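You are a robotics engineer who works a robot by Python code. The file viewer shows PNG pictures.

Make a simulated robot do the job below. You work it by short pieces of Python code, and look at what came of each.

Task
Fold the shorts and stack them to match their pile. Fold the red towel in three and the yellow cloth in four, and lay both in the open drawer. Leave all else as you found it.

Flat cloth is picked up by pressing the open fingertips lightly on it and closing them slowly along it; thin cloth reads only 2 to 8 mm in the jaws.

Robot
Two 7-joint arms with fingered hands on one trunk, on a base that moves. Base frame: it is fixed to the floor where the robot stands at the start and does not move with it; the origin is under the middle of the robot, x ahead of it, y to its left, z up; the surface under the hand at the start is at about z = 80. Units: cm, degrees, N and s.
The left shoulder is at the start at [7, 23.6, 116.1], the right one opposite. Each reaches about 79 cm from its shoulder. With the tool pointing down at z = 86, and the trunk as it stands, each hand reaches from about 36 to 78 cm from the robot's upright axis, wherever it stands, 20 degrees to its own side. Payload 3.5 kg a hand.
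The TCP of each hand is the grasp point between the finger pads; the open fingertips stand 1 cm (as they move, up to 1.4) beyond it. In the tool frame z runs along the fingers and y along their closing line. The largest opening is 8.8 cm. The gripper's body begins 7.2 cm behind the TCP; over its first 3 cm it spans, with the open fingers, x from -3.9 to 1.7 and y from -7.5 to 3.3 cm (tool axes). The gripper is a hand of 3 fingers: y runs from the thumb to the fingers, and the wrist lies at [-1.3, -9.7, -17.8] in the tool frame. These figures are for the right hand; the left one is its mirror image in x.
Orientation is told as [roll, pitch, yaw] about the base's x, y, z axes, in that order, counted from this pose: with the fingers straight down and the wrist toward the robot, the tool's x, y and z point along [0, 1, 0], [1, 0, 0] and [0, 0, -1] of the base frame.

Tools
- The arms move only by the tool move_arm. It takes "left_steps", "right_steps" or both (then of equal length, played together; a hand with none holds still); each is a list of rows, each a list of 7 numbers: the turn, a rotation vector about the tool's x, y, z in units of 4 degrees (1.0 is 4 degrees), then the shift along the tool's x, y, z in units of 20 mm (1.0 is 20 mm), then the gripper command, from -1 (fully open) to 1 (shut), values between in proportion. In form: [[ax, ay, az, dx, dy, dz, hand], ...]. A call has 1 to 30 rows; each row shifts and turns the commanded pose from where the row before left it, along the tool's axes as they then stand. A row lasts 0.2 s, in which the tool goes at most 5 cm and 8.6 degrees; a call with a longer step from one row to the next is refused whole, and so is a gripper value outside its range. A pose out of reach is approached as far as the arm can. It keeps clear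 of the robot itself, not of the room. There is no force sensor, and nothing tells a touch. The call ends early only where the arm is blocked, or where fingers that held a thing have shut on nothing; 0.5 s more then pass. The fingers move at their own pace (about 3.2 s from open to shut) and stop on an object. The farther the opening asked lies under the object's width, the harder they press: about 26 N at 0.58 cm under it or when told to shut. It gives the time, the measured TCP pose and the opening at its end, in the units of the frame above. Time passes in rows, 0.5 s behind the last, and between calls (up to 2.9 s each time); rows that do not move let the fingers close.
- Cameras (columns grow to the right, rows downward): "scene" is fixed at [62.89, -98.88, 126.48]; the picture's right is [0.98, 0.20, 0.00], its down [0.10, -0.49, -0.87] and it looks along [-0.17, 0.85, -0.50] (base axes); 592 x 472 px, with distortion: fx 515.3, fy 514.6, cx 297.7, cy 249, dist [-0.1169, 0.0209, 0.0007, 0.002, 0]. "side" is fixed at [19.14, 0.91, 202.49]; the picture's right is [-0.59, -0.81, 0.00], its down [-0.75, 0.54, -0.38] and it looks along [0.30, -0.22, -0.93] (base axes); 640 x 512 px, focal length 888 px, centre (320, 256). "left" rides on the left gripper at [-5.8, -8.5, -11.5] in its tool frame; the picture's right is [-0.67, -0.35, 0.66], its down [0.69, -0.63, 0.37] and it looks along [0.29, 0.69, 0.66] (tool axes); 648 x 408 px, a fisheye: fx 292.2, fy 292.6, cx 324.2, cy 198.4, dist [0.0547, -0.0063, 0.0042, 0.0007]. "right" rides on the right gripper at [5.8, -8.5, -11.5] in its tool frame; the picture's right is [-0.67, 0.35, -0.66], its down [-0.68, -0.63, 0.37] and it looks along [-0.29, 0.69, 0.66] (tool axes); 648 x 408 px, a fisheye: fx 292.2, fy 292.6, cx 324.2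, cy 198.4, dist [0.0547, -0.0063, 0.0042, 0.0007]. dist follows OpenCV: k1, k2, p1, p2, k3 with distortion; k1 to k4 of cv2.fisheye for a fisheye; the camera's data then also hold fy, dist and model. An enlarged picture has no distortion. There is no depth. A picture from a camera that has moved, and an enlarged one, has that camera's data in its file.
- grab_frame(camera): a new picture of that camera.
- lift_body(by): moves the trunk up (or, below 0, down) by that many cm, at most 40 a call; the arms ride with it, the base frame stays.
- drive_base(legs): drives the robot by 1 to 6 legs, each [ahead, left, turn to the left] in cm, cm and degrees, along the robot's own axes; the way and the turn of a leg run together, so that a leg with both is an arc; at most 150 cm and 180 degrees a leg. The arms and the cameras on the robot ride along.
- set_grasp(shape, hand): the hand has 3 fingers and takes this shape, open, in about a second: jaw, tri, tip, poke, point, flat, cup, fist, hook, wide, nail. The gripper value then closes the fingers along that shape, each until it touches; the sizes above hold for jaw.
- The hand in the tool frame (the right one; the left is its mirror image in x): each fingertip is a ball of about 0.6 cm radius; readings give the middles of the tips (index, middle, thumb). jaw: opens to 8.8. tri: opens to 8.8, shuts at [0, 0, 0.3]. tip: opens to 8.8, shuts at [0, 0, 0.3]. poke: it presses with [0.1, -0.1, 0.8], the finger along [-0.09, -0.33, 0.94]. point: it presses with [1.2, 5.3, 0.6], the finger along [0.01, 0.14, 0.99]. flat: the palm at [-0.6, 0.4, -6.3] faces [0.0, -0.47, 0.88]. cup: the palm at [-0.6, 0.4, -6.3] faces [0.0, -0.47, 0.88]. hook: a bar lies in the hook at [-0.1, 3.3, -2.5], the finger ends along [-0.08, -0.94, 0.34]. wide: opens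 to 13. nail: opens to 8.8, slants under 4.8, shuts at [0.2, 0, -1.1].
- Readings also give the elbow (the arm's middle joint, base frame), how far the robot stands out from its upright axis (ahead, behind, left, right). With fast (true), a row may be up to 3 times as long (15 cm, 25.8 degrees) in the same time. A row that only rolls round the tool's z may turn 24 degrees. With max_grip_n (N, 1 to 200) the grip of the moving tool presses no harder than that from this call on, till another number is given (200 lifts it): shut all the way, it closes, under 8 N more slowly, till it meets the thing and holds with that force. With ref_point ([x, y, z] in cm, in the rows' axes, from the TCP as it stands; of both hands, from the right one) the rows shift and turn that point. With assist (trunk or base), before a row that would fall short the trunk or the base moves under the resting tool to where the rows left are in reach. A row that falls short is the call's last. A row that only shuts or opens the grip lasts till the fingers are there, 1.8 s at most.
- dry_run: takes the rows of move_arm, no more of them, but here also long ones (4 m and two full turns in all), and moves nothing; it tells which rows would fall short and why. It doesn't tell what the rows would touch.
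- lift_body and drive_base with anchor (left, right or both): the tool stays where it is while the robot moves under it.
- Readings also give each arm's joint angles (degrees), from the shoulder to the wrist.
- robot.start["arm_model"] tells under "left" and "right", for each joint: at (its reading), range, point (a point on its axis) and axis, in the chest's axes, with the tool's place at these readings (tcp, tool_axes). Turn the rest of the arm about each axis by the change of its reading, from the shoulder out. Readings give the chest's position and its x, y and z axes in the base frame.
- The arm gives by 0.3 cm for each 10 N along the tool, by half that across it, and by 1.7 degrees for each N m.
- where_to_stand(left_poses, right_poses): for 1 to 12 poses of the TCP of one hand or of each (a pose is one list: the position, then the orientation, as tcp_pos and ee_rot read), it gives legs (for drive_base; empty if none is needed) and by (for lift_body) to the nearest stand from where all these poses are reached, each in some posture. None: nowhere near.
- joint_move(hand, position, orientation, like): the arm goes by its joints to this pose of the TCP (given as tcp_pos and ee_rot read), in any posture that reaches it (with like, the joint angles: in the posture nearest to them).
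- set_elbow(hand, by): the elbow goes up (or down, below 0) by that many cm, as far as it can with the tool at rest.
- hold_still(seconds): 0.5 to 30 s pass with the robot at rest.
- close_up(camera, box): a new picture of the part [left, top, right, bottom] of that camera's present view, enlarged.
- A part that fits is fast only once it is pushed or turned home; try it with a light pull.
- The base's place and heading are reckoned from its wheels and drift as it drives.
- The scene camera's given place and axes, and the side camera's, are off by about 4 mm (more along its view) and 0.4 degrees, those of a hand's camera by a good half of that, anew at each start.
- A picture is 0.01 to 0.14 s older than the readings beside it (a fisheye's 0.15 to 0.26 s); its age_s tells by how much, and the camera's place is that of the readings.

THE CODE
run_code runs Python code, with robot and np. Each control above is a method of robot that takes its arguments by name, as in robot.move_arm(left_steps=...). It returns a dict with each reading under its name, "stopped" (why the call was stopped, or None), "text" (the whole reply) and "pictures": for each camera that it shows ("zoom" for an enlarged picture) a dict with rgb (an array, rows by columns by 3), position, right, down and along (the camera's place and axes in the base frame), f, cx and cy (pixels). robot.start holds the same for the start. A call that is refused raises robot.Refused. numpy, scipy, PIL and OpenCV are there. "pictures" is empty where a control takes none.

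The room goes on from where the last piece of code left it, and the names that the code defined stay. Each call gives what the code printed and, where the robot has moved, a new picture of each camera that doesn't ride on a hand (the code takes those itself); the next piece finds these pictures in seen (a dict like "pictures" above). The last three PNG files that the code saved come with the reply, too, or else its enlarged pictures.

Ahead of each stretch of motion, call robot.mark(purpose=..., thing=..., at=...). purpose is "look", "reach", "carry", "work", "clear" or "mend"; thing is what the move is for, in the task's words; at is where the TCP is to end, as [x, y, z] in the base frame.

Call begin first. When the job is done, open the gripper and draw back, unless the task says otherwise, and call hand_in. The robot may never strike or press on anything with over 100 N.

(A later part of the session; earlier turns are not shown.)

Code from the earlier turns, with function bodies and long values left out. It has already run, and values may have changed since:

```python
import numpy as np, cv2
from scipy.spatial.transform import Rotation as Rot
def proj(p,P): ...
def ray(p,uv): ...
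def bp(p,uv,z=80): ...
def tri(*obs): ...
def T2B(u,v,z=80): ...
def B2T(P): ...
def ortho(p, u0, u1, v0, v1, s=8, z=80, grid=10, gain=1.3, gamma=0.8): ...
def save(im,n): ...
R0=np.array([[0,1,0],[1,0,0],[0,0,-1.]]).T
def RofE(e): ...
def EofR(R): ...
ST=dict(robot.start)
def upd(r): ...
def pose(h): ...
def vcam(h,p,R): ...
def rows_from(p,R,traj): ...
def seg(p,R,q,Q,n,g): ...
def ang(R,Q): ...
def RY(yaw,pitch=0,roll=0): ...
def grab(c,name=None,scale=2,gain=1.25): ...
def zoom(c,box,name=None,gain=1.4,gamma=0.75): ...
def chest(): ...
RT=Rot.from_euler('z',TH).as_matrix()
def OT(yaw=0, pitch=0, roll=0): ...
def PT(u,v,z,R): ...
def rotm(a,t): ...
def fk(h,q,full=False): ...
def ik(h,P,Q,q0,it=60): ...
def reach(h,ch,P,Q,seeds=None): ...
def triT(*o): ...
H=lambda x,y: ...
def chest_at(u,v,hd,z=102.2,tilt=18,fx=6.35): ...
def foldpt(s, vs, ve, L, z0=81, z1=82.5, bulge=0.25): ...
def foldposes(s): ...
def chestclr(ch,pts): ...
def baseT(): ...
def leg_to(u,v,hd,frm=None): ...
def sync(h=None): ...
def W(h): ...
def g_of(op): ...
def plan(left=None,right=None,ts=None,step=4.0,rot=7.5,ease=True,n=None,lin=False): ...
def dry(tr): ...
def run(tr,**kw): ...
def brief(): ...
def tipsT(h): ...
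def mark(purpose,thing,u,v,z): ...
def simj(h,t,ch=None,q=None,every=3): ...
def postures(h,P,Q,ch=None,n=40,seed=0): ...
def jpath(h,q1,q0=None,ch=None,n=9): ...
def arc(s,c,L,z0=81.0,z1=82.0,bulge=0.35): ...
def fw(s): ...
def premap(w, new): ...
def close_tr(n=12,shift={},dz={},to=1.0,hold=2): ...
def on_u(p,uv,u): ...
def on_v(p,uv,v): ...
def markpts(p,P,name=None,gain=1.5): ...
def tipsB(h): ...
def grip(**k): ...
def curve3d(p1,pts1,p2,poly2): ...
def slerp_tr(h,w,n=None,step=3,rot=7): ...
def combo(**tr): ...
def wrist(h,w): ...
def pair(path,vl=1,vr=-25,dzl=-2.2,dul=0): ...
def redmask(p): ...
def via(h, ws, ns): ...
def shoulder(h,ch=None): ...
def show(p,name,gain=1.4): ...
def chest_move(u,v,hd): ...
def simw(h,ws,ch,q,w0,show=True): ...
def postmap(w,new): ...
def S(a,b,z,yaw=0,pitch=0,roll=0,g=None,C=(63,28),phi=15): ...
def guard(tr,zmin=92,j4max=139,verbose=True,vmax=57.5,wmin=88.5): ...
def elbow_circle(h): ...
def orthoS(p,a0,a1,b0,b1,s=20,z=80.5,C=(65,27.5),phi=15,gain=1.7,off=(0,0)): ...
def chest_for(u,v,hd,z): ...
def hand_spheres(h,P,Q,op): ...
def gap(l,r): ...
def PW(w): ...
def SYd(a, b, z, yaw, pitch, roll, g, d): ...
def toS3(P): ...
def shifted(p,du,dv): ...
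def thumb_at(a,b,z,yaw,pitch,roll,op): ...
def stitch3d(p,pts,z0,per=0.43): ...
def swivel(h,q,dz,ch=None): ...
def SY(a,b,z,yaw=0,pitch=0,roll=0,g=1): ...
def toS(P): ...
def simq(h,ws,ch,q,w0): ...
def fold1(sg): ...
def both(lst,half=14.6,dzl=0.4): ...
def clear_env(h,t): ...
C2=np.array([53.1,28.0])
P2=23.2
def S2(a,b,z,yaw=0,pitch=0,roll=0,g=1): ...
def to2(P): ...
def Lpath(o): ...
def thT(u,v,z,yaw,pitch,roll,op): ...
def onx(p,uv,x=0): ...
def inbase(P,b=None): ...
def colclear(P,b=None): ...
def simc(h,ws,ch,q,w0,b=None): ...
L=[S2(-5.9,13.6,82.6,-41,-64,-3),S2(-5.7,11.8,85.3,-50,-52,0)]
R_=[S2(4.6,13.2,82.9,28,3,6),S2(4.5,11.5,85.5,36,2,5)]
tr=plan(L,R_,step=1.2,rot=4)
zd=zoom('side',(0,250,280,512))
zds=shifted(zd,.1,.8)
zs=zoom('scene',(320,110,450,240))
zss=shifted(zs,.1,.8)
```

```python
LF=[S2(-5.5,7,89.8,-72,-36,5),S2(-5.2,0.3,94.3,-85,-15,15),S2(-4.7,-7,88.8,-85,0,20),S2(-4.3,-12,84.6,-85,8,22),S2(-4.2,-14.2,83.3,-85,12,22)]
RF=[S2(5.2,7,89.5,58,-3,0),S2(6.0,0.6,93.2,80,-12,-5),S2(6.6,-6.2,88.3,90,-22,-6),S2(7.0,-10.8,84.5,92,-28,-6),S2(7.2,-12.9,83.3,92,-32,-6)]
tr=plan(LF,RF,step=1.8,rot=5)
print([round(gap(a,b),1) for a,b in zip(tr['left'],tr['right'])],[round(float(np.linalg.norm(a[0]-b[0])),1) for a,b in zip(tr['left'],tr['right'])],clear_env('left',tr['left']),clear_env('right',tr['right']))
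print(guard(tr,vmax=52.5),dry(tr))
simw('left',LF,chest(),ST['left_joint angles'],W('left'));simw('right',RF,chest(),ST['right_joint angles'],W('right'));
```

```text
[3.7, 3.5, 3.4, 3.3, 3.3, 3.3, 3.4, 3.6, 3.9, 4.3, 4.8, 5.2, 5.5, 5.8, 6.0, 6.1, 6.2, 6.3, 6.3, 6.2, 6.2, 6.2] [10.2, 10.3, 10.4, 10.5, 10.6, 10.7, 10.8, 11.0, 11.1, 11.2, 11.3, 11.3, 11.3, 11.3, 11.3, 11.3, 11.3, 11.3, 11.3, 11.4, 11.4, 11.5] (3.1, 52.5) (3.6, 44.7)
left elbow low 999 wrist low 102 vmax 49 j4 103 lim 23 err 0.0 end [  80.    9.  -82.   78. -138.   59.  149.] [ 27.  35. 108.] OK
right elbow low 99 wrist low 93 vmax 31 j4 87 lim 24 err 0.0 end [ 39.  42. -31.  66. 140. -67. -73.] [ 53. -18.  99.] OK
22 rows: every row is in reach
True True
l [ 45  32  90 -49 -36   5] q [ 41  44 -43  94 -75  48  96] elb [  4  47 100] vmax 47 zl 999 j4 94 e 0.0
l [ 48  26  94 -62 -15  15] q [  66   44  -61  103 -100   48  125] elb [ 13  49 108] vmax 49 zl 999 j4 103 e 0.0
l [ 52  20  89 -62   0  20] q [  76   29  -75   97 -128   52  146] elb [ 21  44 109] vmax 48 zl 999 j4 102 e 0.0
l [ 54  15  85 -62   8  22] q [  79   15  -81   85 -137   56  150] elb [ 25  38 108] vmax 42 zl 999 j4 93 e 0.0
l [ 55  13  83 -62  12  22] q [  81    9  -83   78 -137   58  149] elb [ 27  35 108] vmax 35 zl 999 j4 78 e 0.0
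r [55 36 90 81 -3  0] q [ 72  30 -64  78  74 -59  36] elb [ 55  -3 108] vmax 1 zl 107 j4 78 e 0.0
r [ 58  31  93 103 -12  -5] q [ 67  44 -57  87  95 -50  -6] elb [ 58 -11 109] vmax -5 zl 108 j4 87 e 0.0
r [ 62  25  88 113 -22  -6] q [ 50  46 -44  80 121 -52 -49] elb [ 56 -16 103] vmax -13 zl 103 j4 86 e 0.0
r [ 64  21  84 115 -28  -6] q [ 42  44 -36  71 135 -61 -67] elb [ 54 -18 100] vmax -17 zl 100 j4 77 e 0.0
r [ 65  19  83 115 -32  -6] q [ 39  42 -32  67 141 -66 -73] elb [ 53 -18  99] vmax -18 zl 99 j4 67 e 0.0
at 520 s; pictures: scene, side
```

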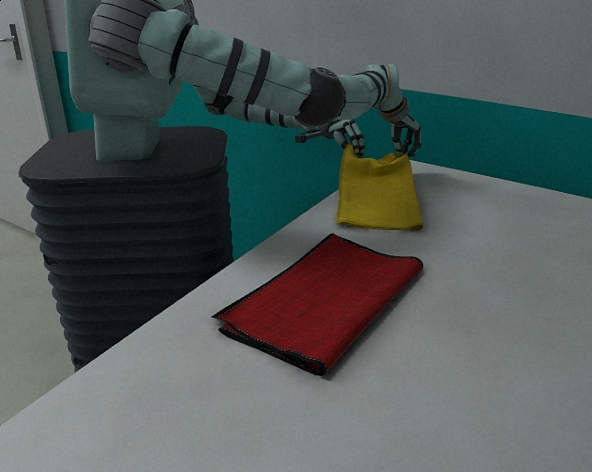

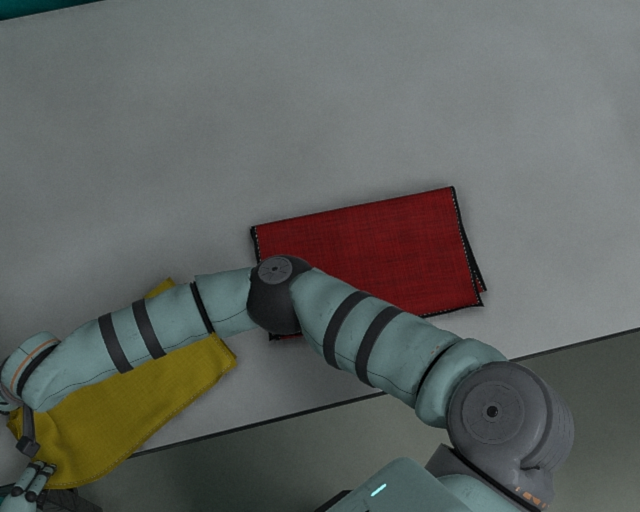

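```python
tr=plan(LF[:3],RF[:3],step=1.8,rot=5)
if guard(tr,vmax=52.5) and dry(tr):
    r=run(tr);brief()
    zs=zoom('scene',(310,110,460,245),'zs',gain=1.6);pl=grab('left','l');pr=grab('right','r')
```

```text
left elbow low 999 wrist low 103 vmax 49 j4 103 lim 27 err 0.0 end [  75.   29.  -74.   97. -129.   53.  145.] [ 21.  44. 109.] OK
right elbow low 103 wrist low 101 vmax 31 j4 87 lim 40 err 0.0 end [ 50.  45. -43.  80. 120. -53. -48.] [ 56. -16. 103.] OK
17 rows: every row is in reach
left cmd [ 51.5  19.7  88.8 -61.8   0.   20.    1. ] err [0.23 0.06 0.12] 0.3 open 0.0 J [  73   29  -72   98 -131   55  144] elb [ 20.  44. 108.]
right cmd [ 61.6  24.9  88.3 113.2 -22.   -6.    1. ] err [ 0.11 -0.14 -0.05] 0.3 open 0.12 J [ 49  45 -42  81 119 -54 -47] elb [ 56. -16. 102.]
at 524 s; pictures: scene, side, zs.png, l.png, r.png
```

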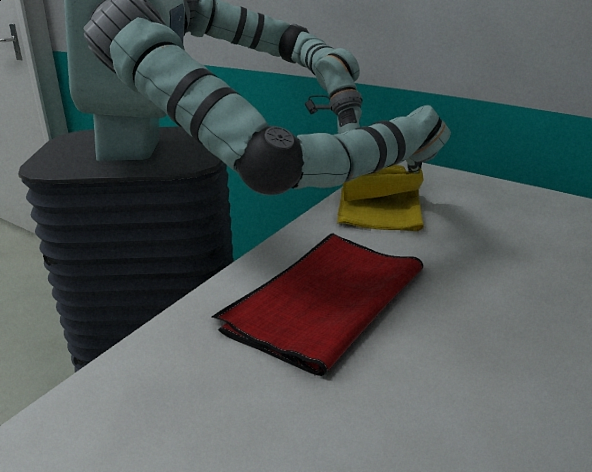

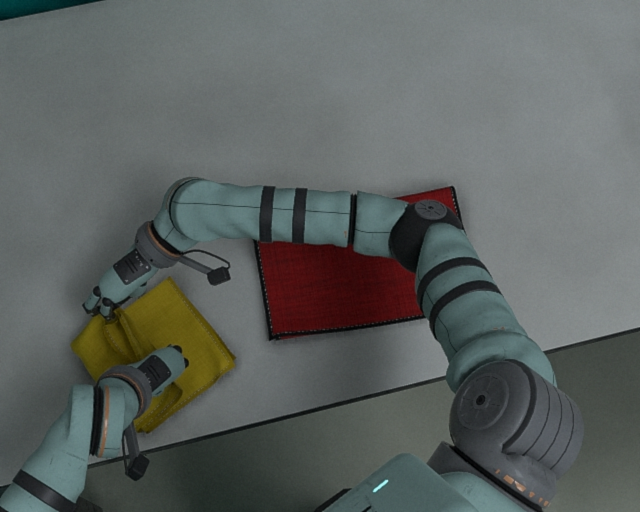

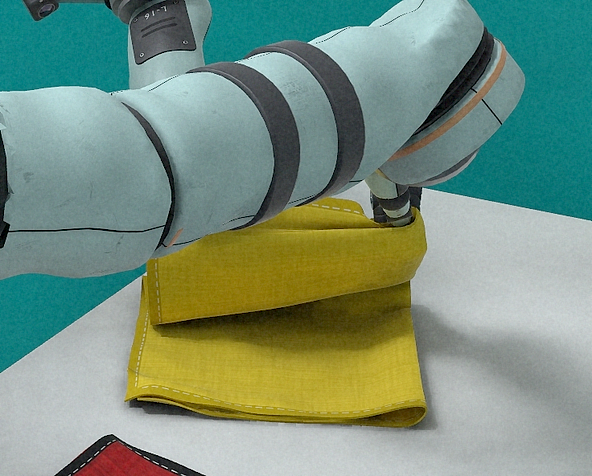

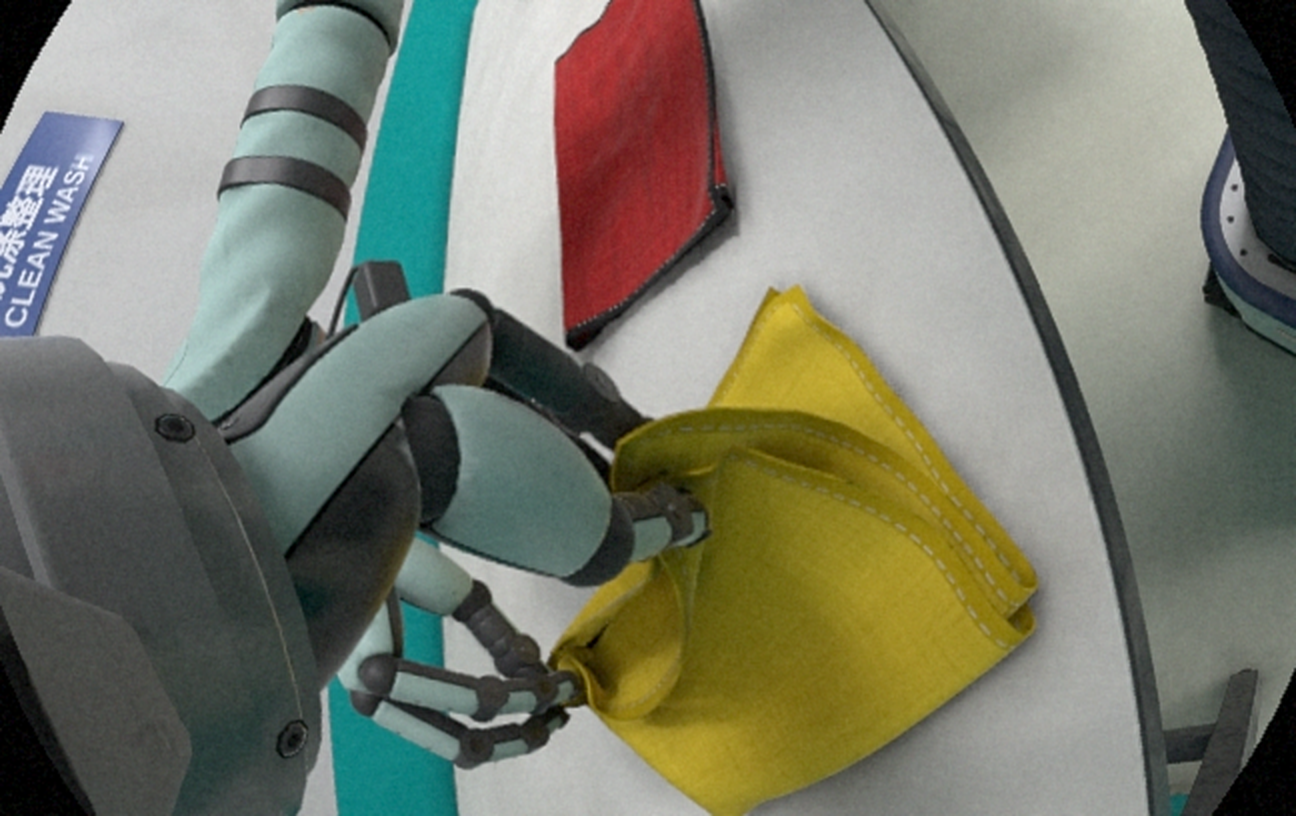

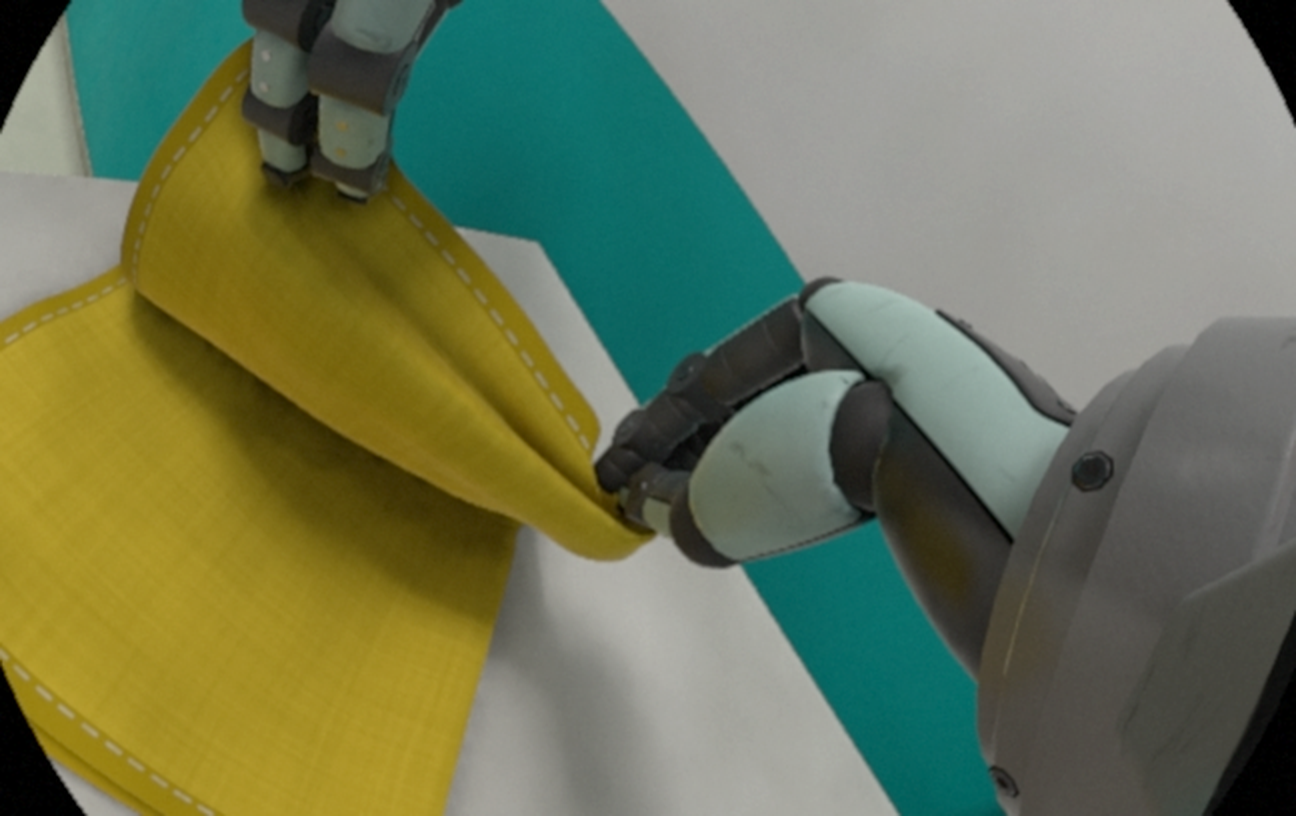

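```python
zl=zoom('left',(270,190,430,380),'zl',gain=1.5);zd=zoom('side',(50,260,250,450),'zd',gain=1.6)
```

```text
at 524 s; pictures: zl.png, zd.png
```

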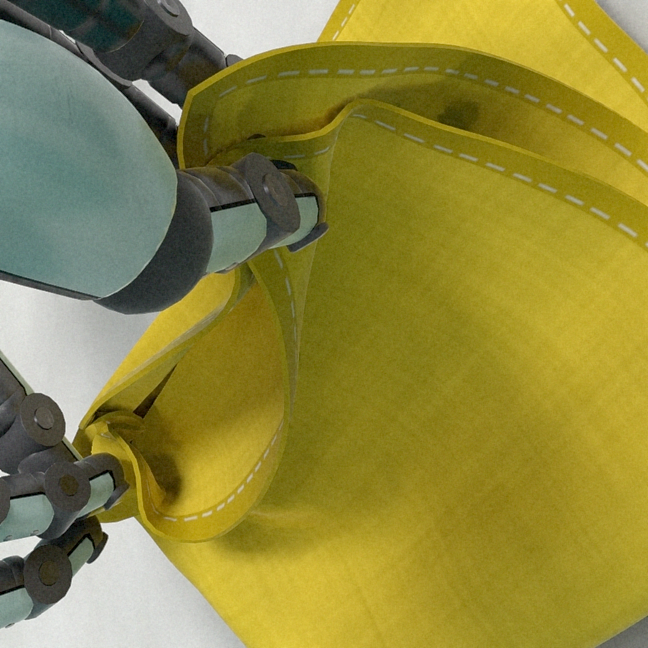

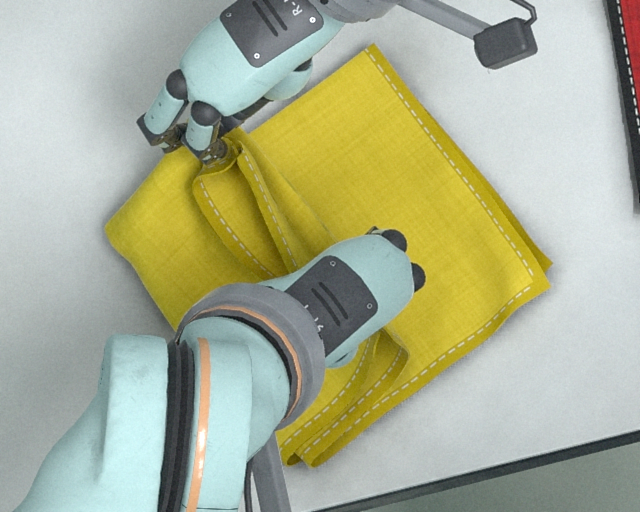

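```python
LF=[S2(-4.6,-11,85.6,-85,8,22),S2(-4.6,-13.2,84.0,-85,14,22)]
RF=[S2(7.2,-9.8,85.3,92,-28,-6),S2(7.6,-12.0,83.8,92,-33,-6)]
tr=plan(LF,RF,step=1.3,rot=4)
print([round(gap(a,b),1) for a,b in zip(tr['left'],tr['right'])],[round(float(np.linalg.norm(a[0]-b[0])),1) for a,b in zip(tr['left'],tr['right'])],clear_env('left',tr['left']),clear_env('right',tr['right']))
if guard(tr,vmax=52.5) and dry(tr):
    r=run(tr);brief()
    zd=zoom('side',(50,260,250,450),'zd',gain=1.6);pl=grab('left','l');pr=grab('right','r')
```

```text
[6.2, 6.3, 6.4, 6.5, 6.5, 6.6, 6.7, 6.7] [11.4, 11.5, 11.6, 11.7, 11.9, 12.0, 12.2, 12.3] (3.7, 30.3) (4.1, 27.0)
left elbow low 999 wrist low 103 vmax 44 j4 96 lim 24 err 0.0 end [  80.   10.  -81.   81. -140.   63.  148.] [ 27.  36. 108.] OK
right elbow low 98 wrist low 93 vmax 10 j4 80 lim 25 err 0.0 end [ 40.  40. -29.  66. 139. -67. -72.] [ 53. -17.  98.] OK
8 rows: every row is in reach
left cmd [ 54.1  14.1  84.  -61.8  14.   22.    1. ] err [0.28 0.15 0.06] 0.4 open 0.0 J [  81   11  -81   82 -140   64  148] elb [ 27.  36. 108.]
right cmd [ 64.8  20.   83.8 115.2 -33.   -6.    1. ] err [-0.13 -0.12 -0.1 ] 0.3 open 0.12 J [ 39  41 -30  68 139 -66 -72] elb [ 53. -18.  98.]
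at 526 s; pictures: scene, side, zd.png, l.png, r.png
```

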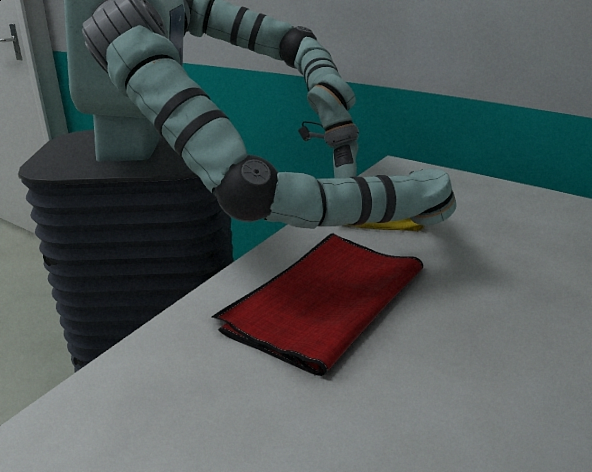

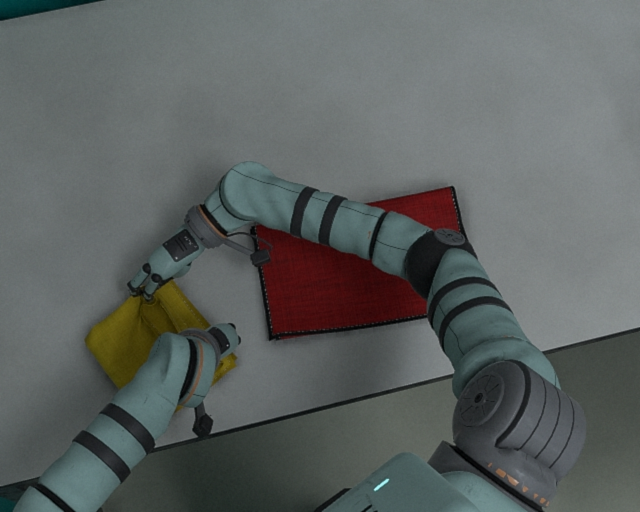

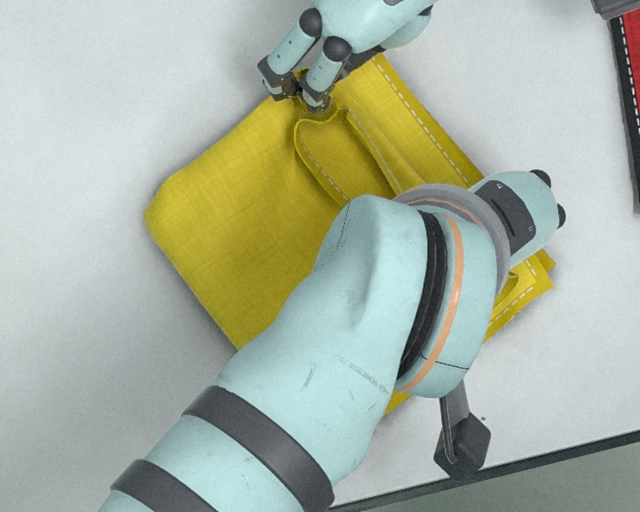

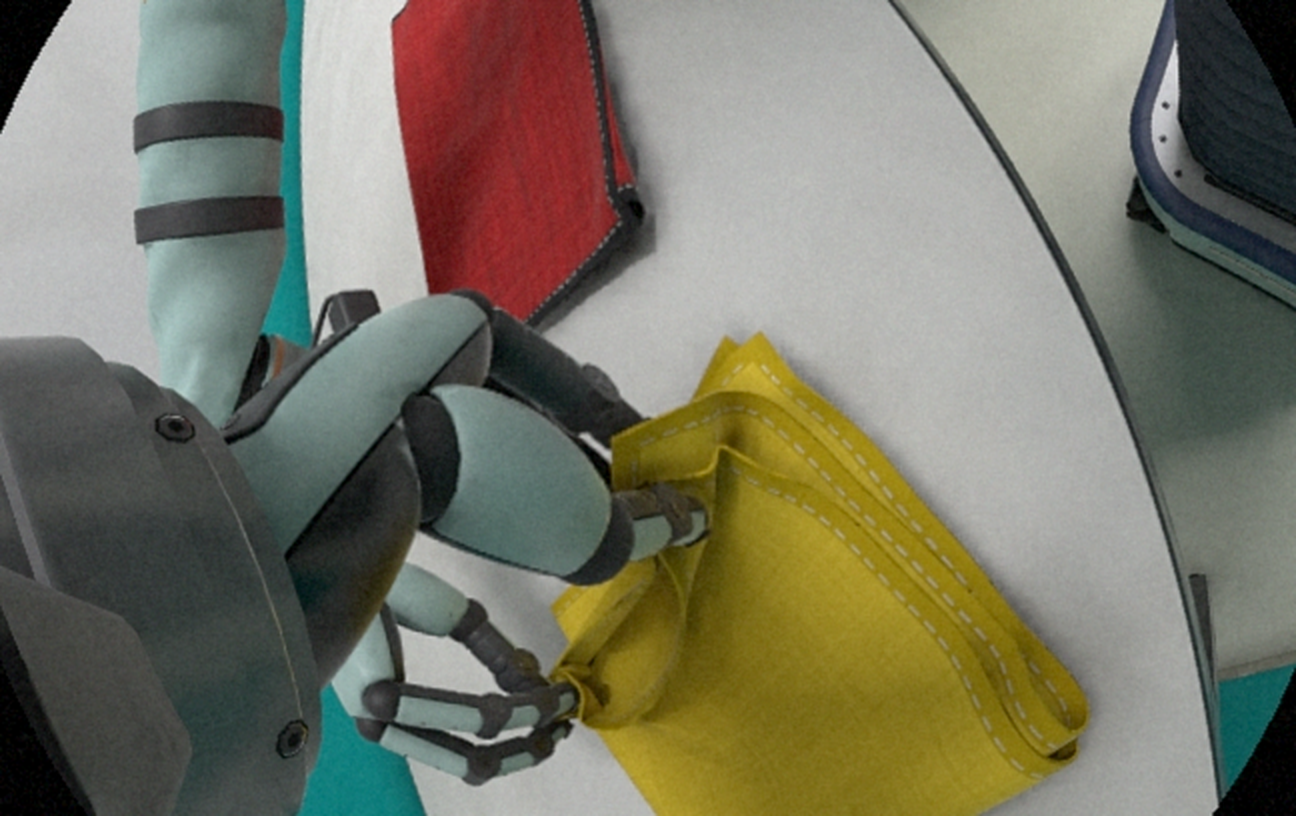

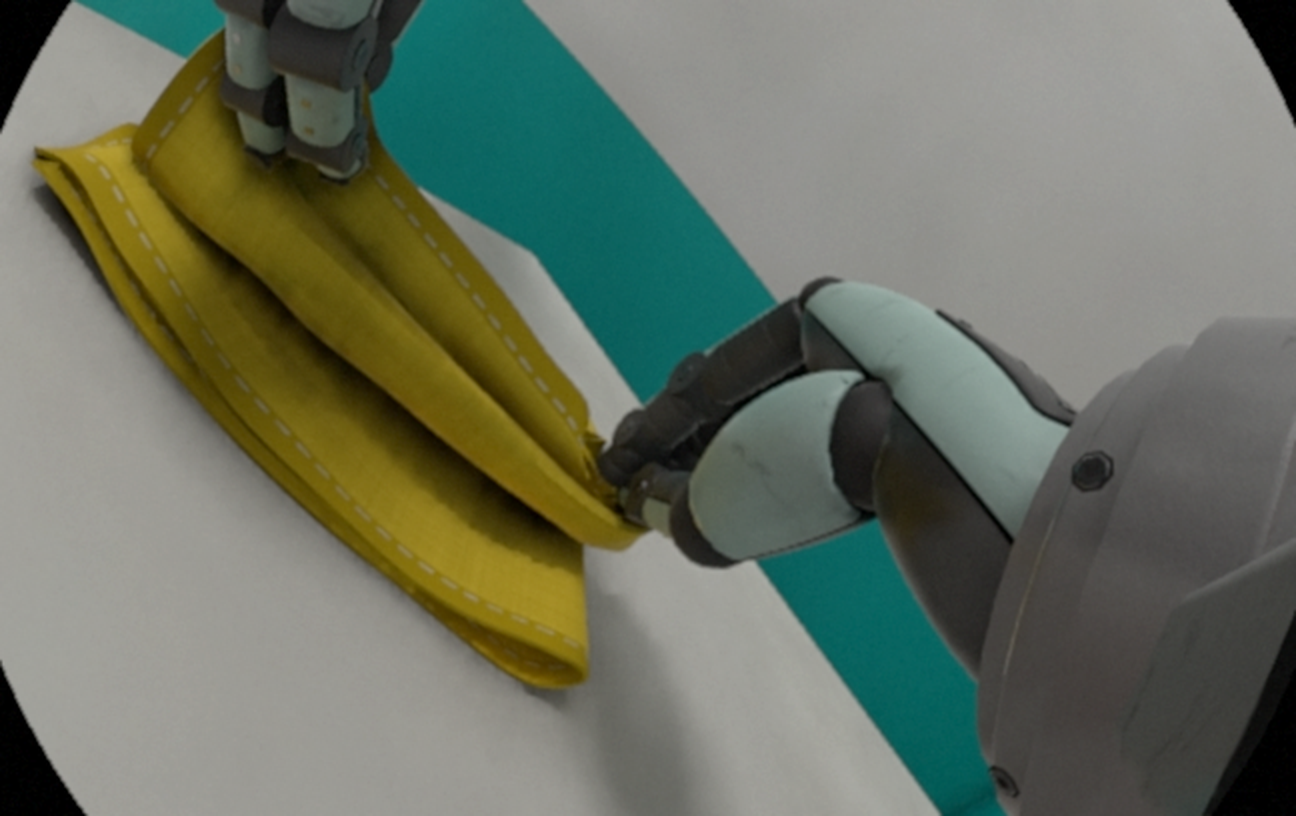

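```python
zds=shifted(zd,.1,.8)
save(np.hstack([orthoS(zds,-12,13,-20,8,s=24,C=C2,phi=P2,gain=1.5,z=81.3),orthoS(pl,-12,13,-20,8,s=24,C=C2,phi=P2,gain=1.2,z=81.3)]),'o')
```

```text
at 526 s; pictures: o.png
```

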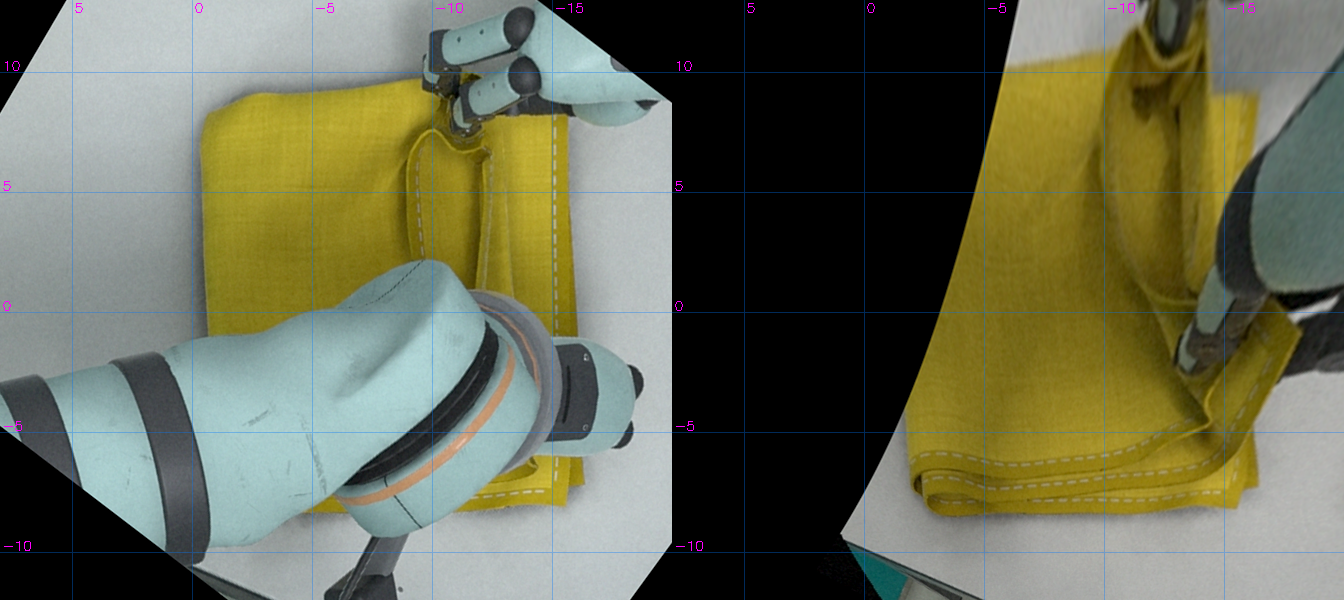

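```python
z1=zoom('left',(300,160,560,408));im=np.clip(255*((z1['rgb']/255.)**.75)*1.4,0,255).astype(np.uint8);save(cv2.resize(im,None,fx=2,fy=2,interpolation=cv2.INTER_CUBIC),'z1')
z2=zoom('right',(0,20,330,350),'z2')
print(z1['position'],to2(B2T(z1['position'])),B2T(z1['position']))
```

```text
[45.32 -1.85 94.35] [[-14.58  -7.77]] [42.77 15.11 94.35]
at 526 s; pictures: z1.png, z2.png
```

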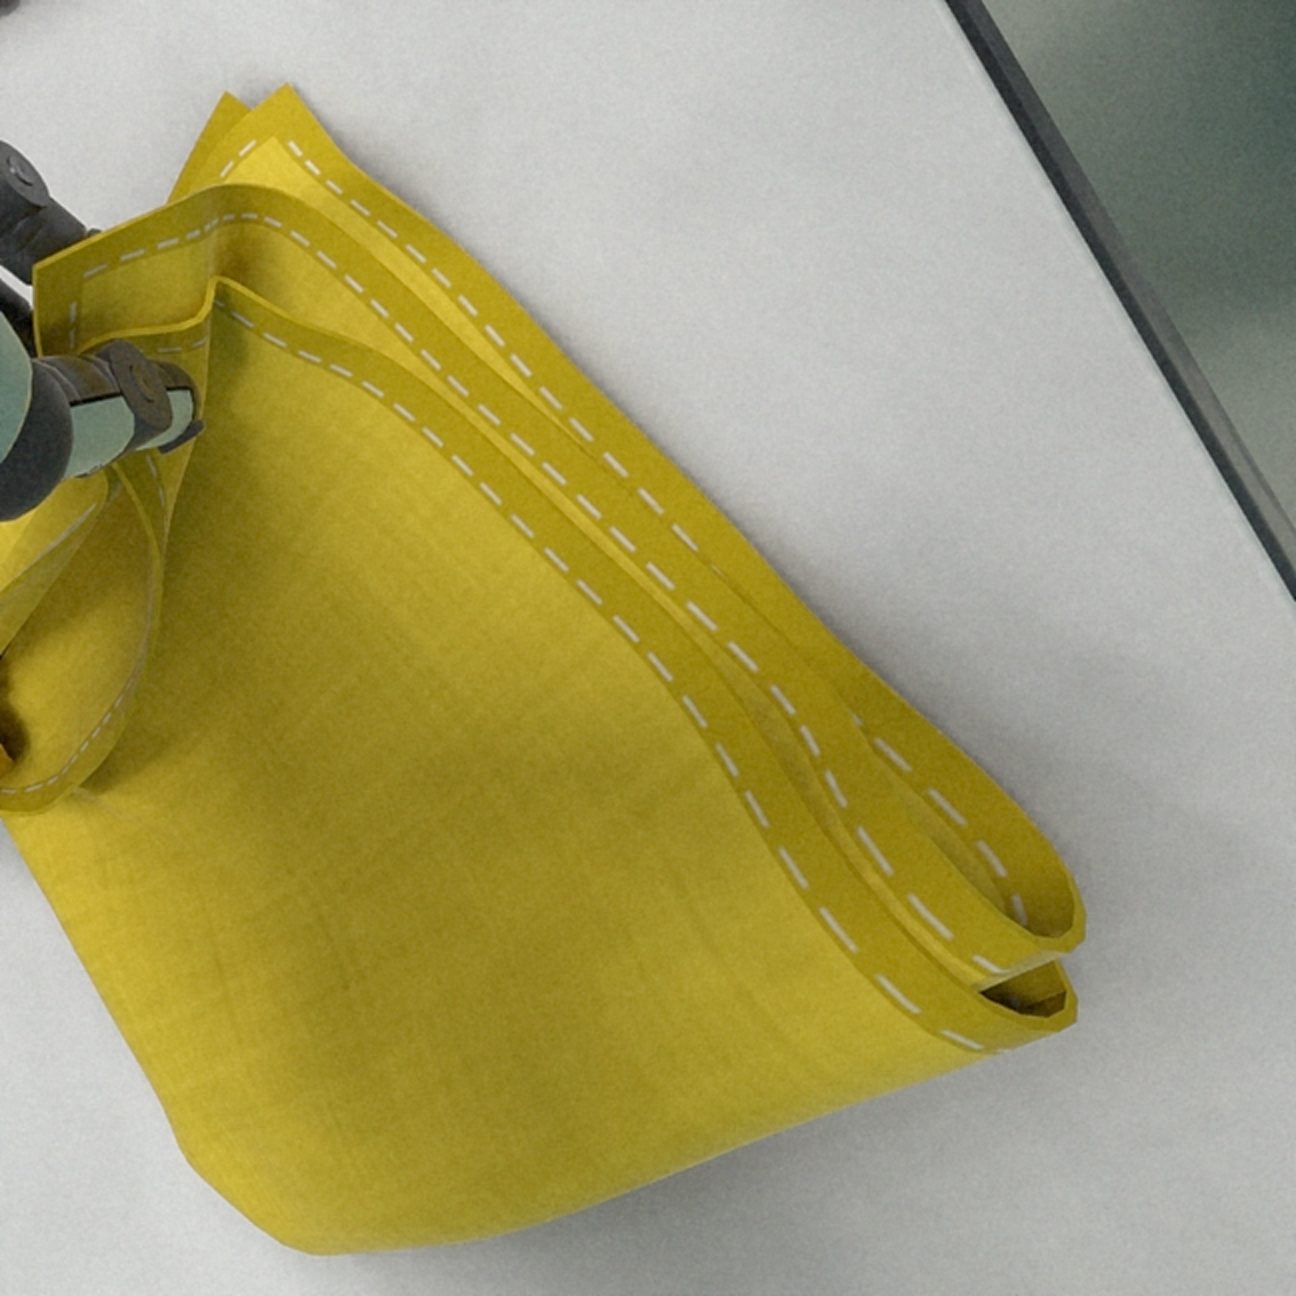

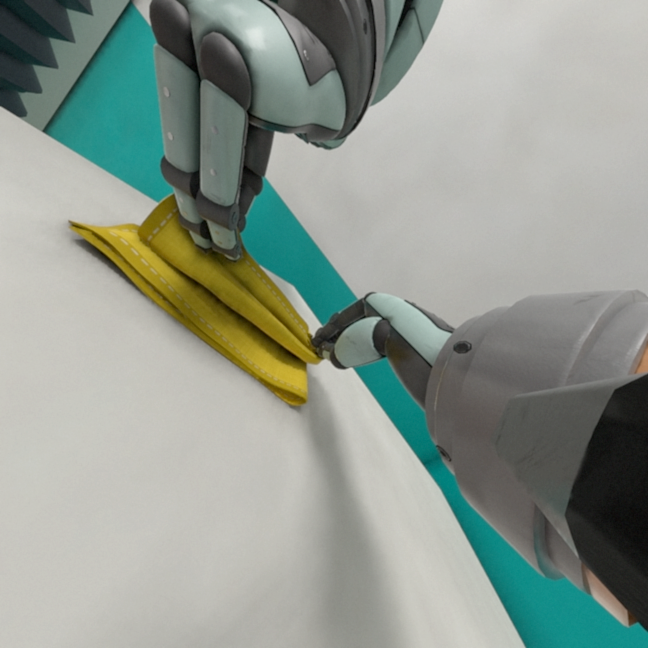

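```python
av=T2B(np.cos(np.radians(P2)),np.sin(np.radians(P2)),0)-T2B(0,0,0);bv=np.cross([0,0,1],av);up=np.array([0,0,1.])
Q0=OT(-15,-72,-4);at=Q0.T@av;at[1]=0;at/=np.linalg.norm(at);bt=Q0.T@(-bv);bt[1]=0;bt-=at*(at@bt);bt/=np.linalg.norm(bt)
for ph in (90,60,45):
    d=bv*np.cos(np.radians(ph))-up*np.sin(np.radians(ph))
    Qi=np.c_[av,d,np.cross(av,d)]@np.c_[at,bt,np.cross(at,bt)].T
    e=Rot.from_matrix(RT.T@Qi@R0.T).as_euler('xyz',degrees=True);print(ph,'yawS %.0f pitch %.0f roll %.0f'%(e[2]-P2,e[1],e[0]))
qL=np.array(ST['left_joint angles']);qR=np.array(ST['right_joint angles']);ch=chest()
for o in ((-85,14,22),(-75,20,38),(-65,22,45),(-60,28,45),(-55,25,50)):
    w=[S2(-5,-3,91.5,(o[0]-85)/2,0,(o[2]+22)/2),S2(-4.6,-11.5,84,*o)]
    a,qs=simc('left',w,ch,qL,W('left'));print(o,a,qs[-1],clear_env('left',[PW(w[-1])]),round(gap(PW(w[-1]),PW(S2(7.6,-11,84,92,-33,10))),1))
for o in ((92,-33,-6),(92,-33,10),(85,-33,18),(92,-38,18)):
    w=[S2(6.8,-3,90.5,85,-15,o[2]/2),S2(7.6,-11,84,*o)]
    a,qs=simc('right',w,ch,qR,W('right'));print(o,a,qs,clear_env('right',[PW(w[-1])]))
```

```text
90 yawS -90 pitch 0 roll 46
60 yawS -90 pitch 30 roll 46
45 yawS -90 pitch 45 roll 46
(-85, 14, 22) {'vm': 47, 'col': 99, 'e': np.float64(0.0), 'lim': 24, 'dq': 5} ([80, 14, -81, 84, -139, 63, 148], [26, 37, 108]) (3.7, 22.7) 9.2
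(-75, 20, 38) {'vm': 47, 'col': 99, 'e': np.float64(0.0), 'lim': 2, 'dq': 5} ([86, 9, -92, 88, -162, 72, 167], [28, 35, 110]) (3.3, 17.7) 9.1
(-65, 22, 45) {'vm': 47, 'col': 99, 'e': np.float64(2.1), 'lim': 2, 'dq': 5} ([90, 3, -95, 82, -162, 79, 170], [29, 32, 112]) (3.1, 16.9) 9.1
(-60, 28, 45) {'vm': 47, 'col': 99, 'e': np.float64(1.9), 'lim': 2, 'dq': 5} ([92, -1, -97, 78, -162, 86, 170], [30, 30, 112]) (2.8, 16.9) 9.0
(-55, 25, 50) {'vm': 46, 'col': 99, 'e': np.float64(3.7), 'lim': 2, 'dq': 6} ([93, -4, -98, 74, -162, 88, 170], [31, 28, 112]) (2.8, 16.9) 8.9
(92, -33, -6) {'vm': 12, 'col': np.float64(20.8), 'e': np.float64(0.0), 'lim': 25, 'dq': 7} [([61, 45, -53, 81, 111, -52, -28], [58, -13, 106]), ([41, 40, -32, 66, 139, -65, -72], [53, -17, 99])] (4.3, 22.9)
(92, -33, 10) {'vm': 13, 'col': np.float64(20.9), 'e': np.float64(0.0), 'lim': 11, 'dq': 8} [([62, 42, -51, 73, 123, -60, -31], [57, -11, 106]), ([53, 34, -36, 43, 153, -90, -63], [55, -11, 101])] (4.3, 23.1)
(85, -33, 18) {'vm': 14, 'col': np.float64(20.7), 'e': np.float64(0.0), 'lim': 8, 'dq': 8} [([63, 40, -51, 69, 128, -65, -31], [57, -10, 106]), ([53, 33, -36, 39, 156, -91, -58], [55, -10, 101])] (4.2, 23.2)
(92, -38, 18) {'vm': 14, 'col': np.float64(20.5), 'e': np.float64(0.7), 'lim': 2, 'dq': 18} [([63, 40, -51, 69, 128, -65, -31], [57, -10, 106]), ([65, 23, -30, 8, 162, -116, -63], [54, -4, 104])] (4.0, 23.1)
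at 526 s; pictures: none, as the robot has not moved
```

```python
LF=[S2(-4.8,-6,89,-86,6,24),S2(-5,-1,93.5,-87,0,26)]
RF=[S2(7.2,-5.6,88.5,90,-24,0),S2(6.9,-1.0,92.6,86,-16,5)]
tr=plan(LF,RF,step=2,rot=4)
print(min(gap(a,b) for a,b in zip(tr['left'],tr['right'])),[round(float(np.linalg.norm(a[0]-b[0])),1) for a,b in zip(tr['left'],tr['right'])])
mark('mend','yellow cloth',*S2(-4.6,-11,84)[:3])
if guard(tr,vmax=52.5) and dry(tr):
    r=run(tr);brief()
    zd=zoom('side',(40,260,250,470),'zd',gain=1.6);pl=grab('left','l');pr=grab('right','r')
```

```text
6.890060237233915 [12.2, 12.2, 12.1, 12.1, 12.0, 12.0, 12.0, 11.9, 11.9]
left elbow low 999 wrist low 103 vmax 48 j4 108 lim 24 err 0.0 end [  74.   42.  -69.  108. -127.   54.  140.] [ 16.  48. 111.] OK
right elbow low 99 wrist low 94 vmax 17 j4 72 lim 26 err 0.0 end [ 65.  40. -51.  72. 123. -61. -30.] [ 57. -10. 107.] OK
9 rows: every row is in reach
left cmd [ 48.9  25.1  93.5 -63.8   0.   26.    1. ] err [0.21 0.03 0.07] 0.5 open 0.0 J [  74   42  -69  109 -128   55  140] elb [ 16.  48. 111.]
right cmd [ 59.8  29.8  92.6 109.2 -16.    5.    1. ] err [-0.04 -0.07 -0.02] 0.2 open 0.08 J [ 64  41 -51  74 123 -60 -29] elb [ 57. -10. 107.]
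at 528 s; pictures: scene, side, zd.png, l.png, r.png
```

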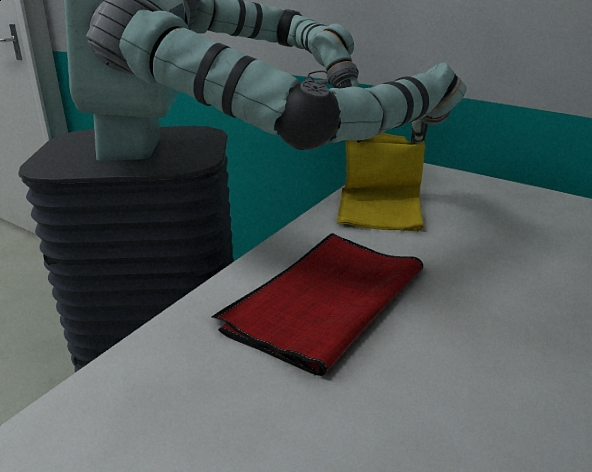

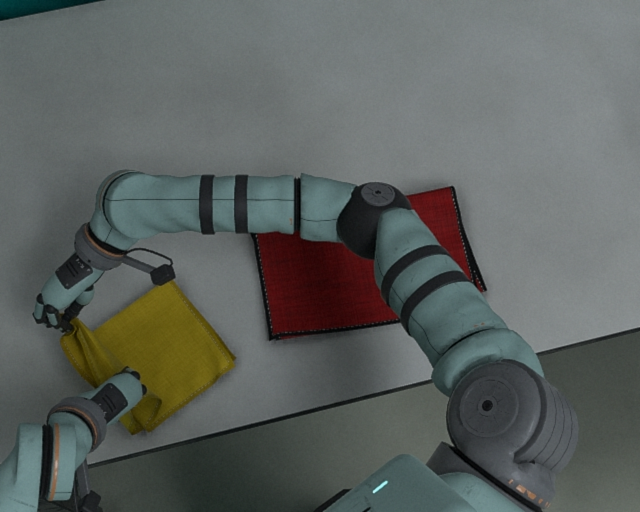

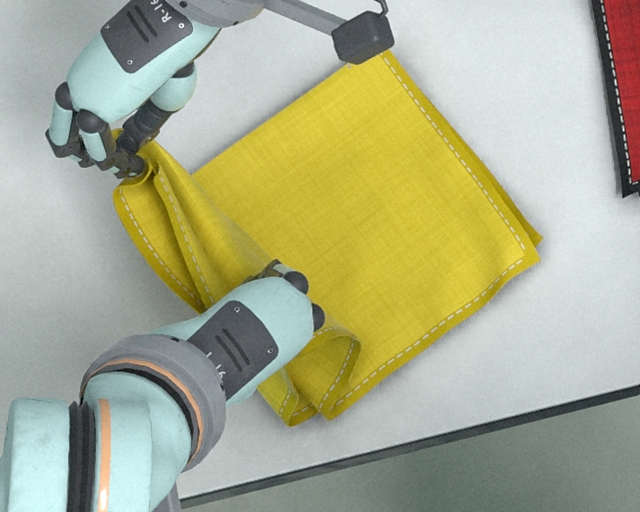

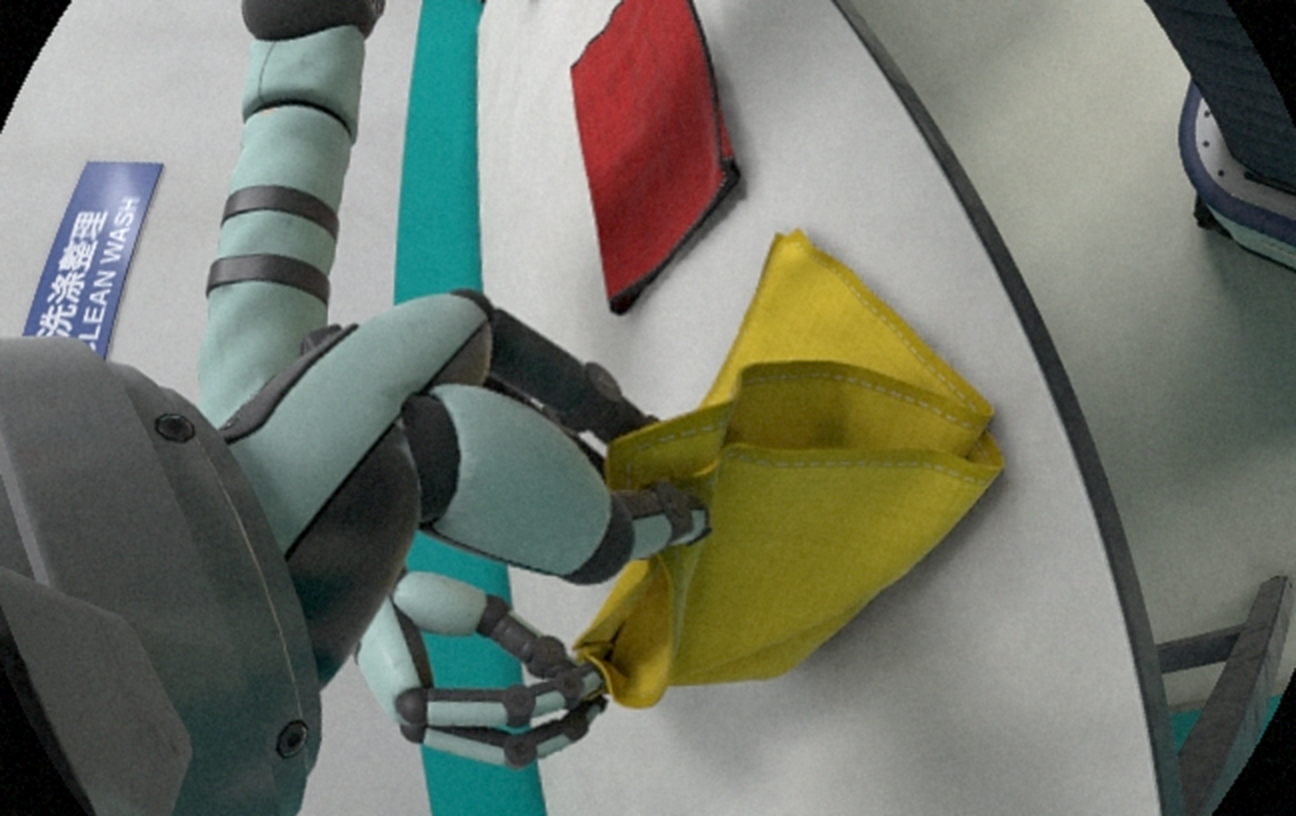

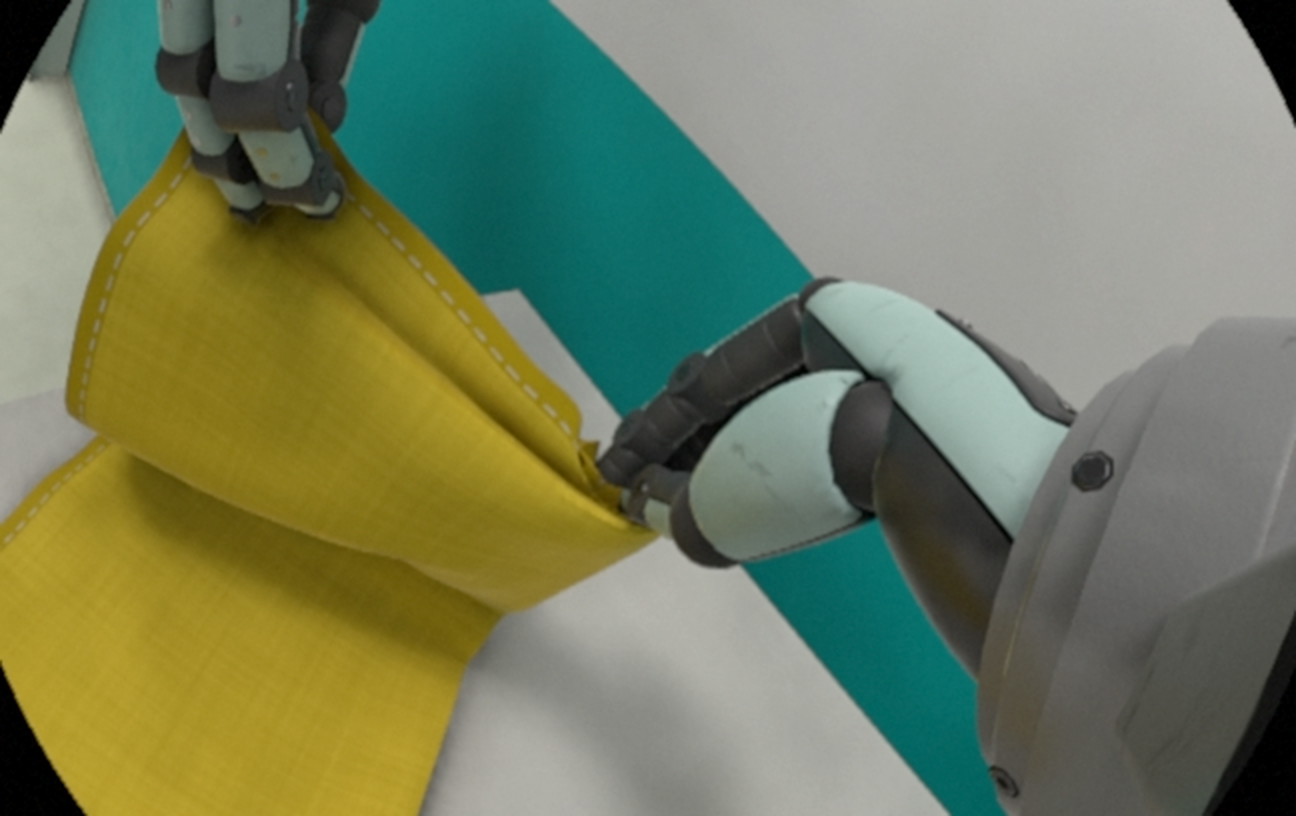

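```python
LF=[S2(-5,-3.2,95.3,-87,8,28),S2(-4.9,-7.8,90.5,-88,16,28),S2(-4.8,-10.6,85.8,-88,20,27)]
RF=[S2(7.0,-3.0,93.9,87,-20,6),S2(7.2,-7.5,89.5,89,-28,7),S2(7.4,-10.4,85.4,90,-33,7)]
tr=plan(LF,RF,step=1.7,rot=4)
print(min(gap(a,b) for a,b in zip(tr['left'],tr['right'])),[round(float(np.linalg.norm(a[0]-b[0])),1) for a,b in zip(tr['left'],tr['right'])],clear_env('right',tr['right']))
if guard(tr,vmax=52.5) and dry(tr):
    r=run(tr);brief()
    zd=zoom('side',(40,260,250,470));pl=grab('left','l');pr=grab('right','r')
    zds=shifted(zd,.1,.8)
    save(np.hstack([orthoS(zds,-12,13,-20,8,s=24,C=C2,phi=P2,gain=1.5,z=81.3),orthoS(pl,-12,13,-20,8,s=24,C=C2,phi=P2,gain=1.2,z=81.3)]),'o')
```

```text
8.205577114493352 [12.0, 12.0, 12.1, 12.1, 12.1, 12.1, 12.1, 12.2, 12.2, 12.2, 12.2] (5.7, 32.9)
left elbow low 999 wrist low 105 vmax 48 j4 108 lim 22 err 0.0 end [  84.   14.  -84.   88. -142.   67.  146.] [ 27.  38. 111.] OK
right elbow low 101 wrist low 95 vmax 17 j4 73 lim 16 err 0.0 end [ 48.  38. -35.  55. 148. -79. -62.] [ 55. -14. 101.] OK
11 rows: every row is in reach
left cmd [ 52.9  16.4  85.8 -64.8  20.   27.    1. ] err [0.29 0.11 0.12] 0.5 open 0.0 J [  85   15  -84   89 -142   67  147] elb [ 27.  38. 111.]
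right cmd [ 64.   21.4  85.4 113.2 -33.    7.    1. ] err [-0.02 -0.06 -0.07] 0.4 open 0.04 J [ 47  37 -31  57 145 -80 -60] elb [ 54. -14. 100.]
at 531 s; pictures: scene, side, l.png, r.png, o.png
```

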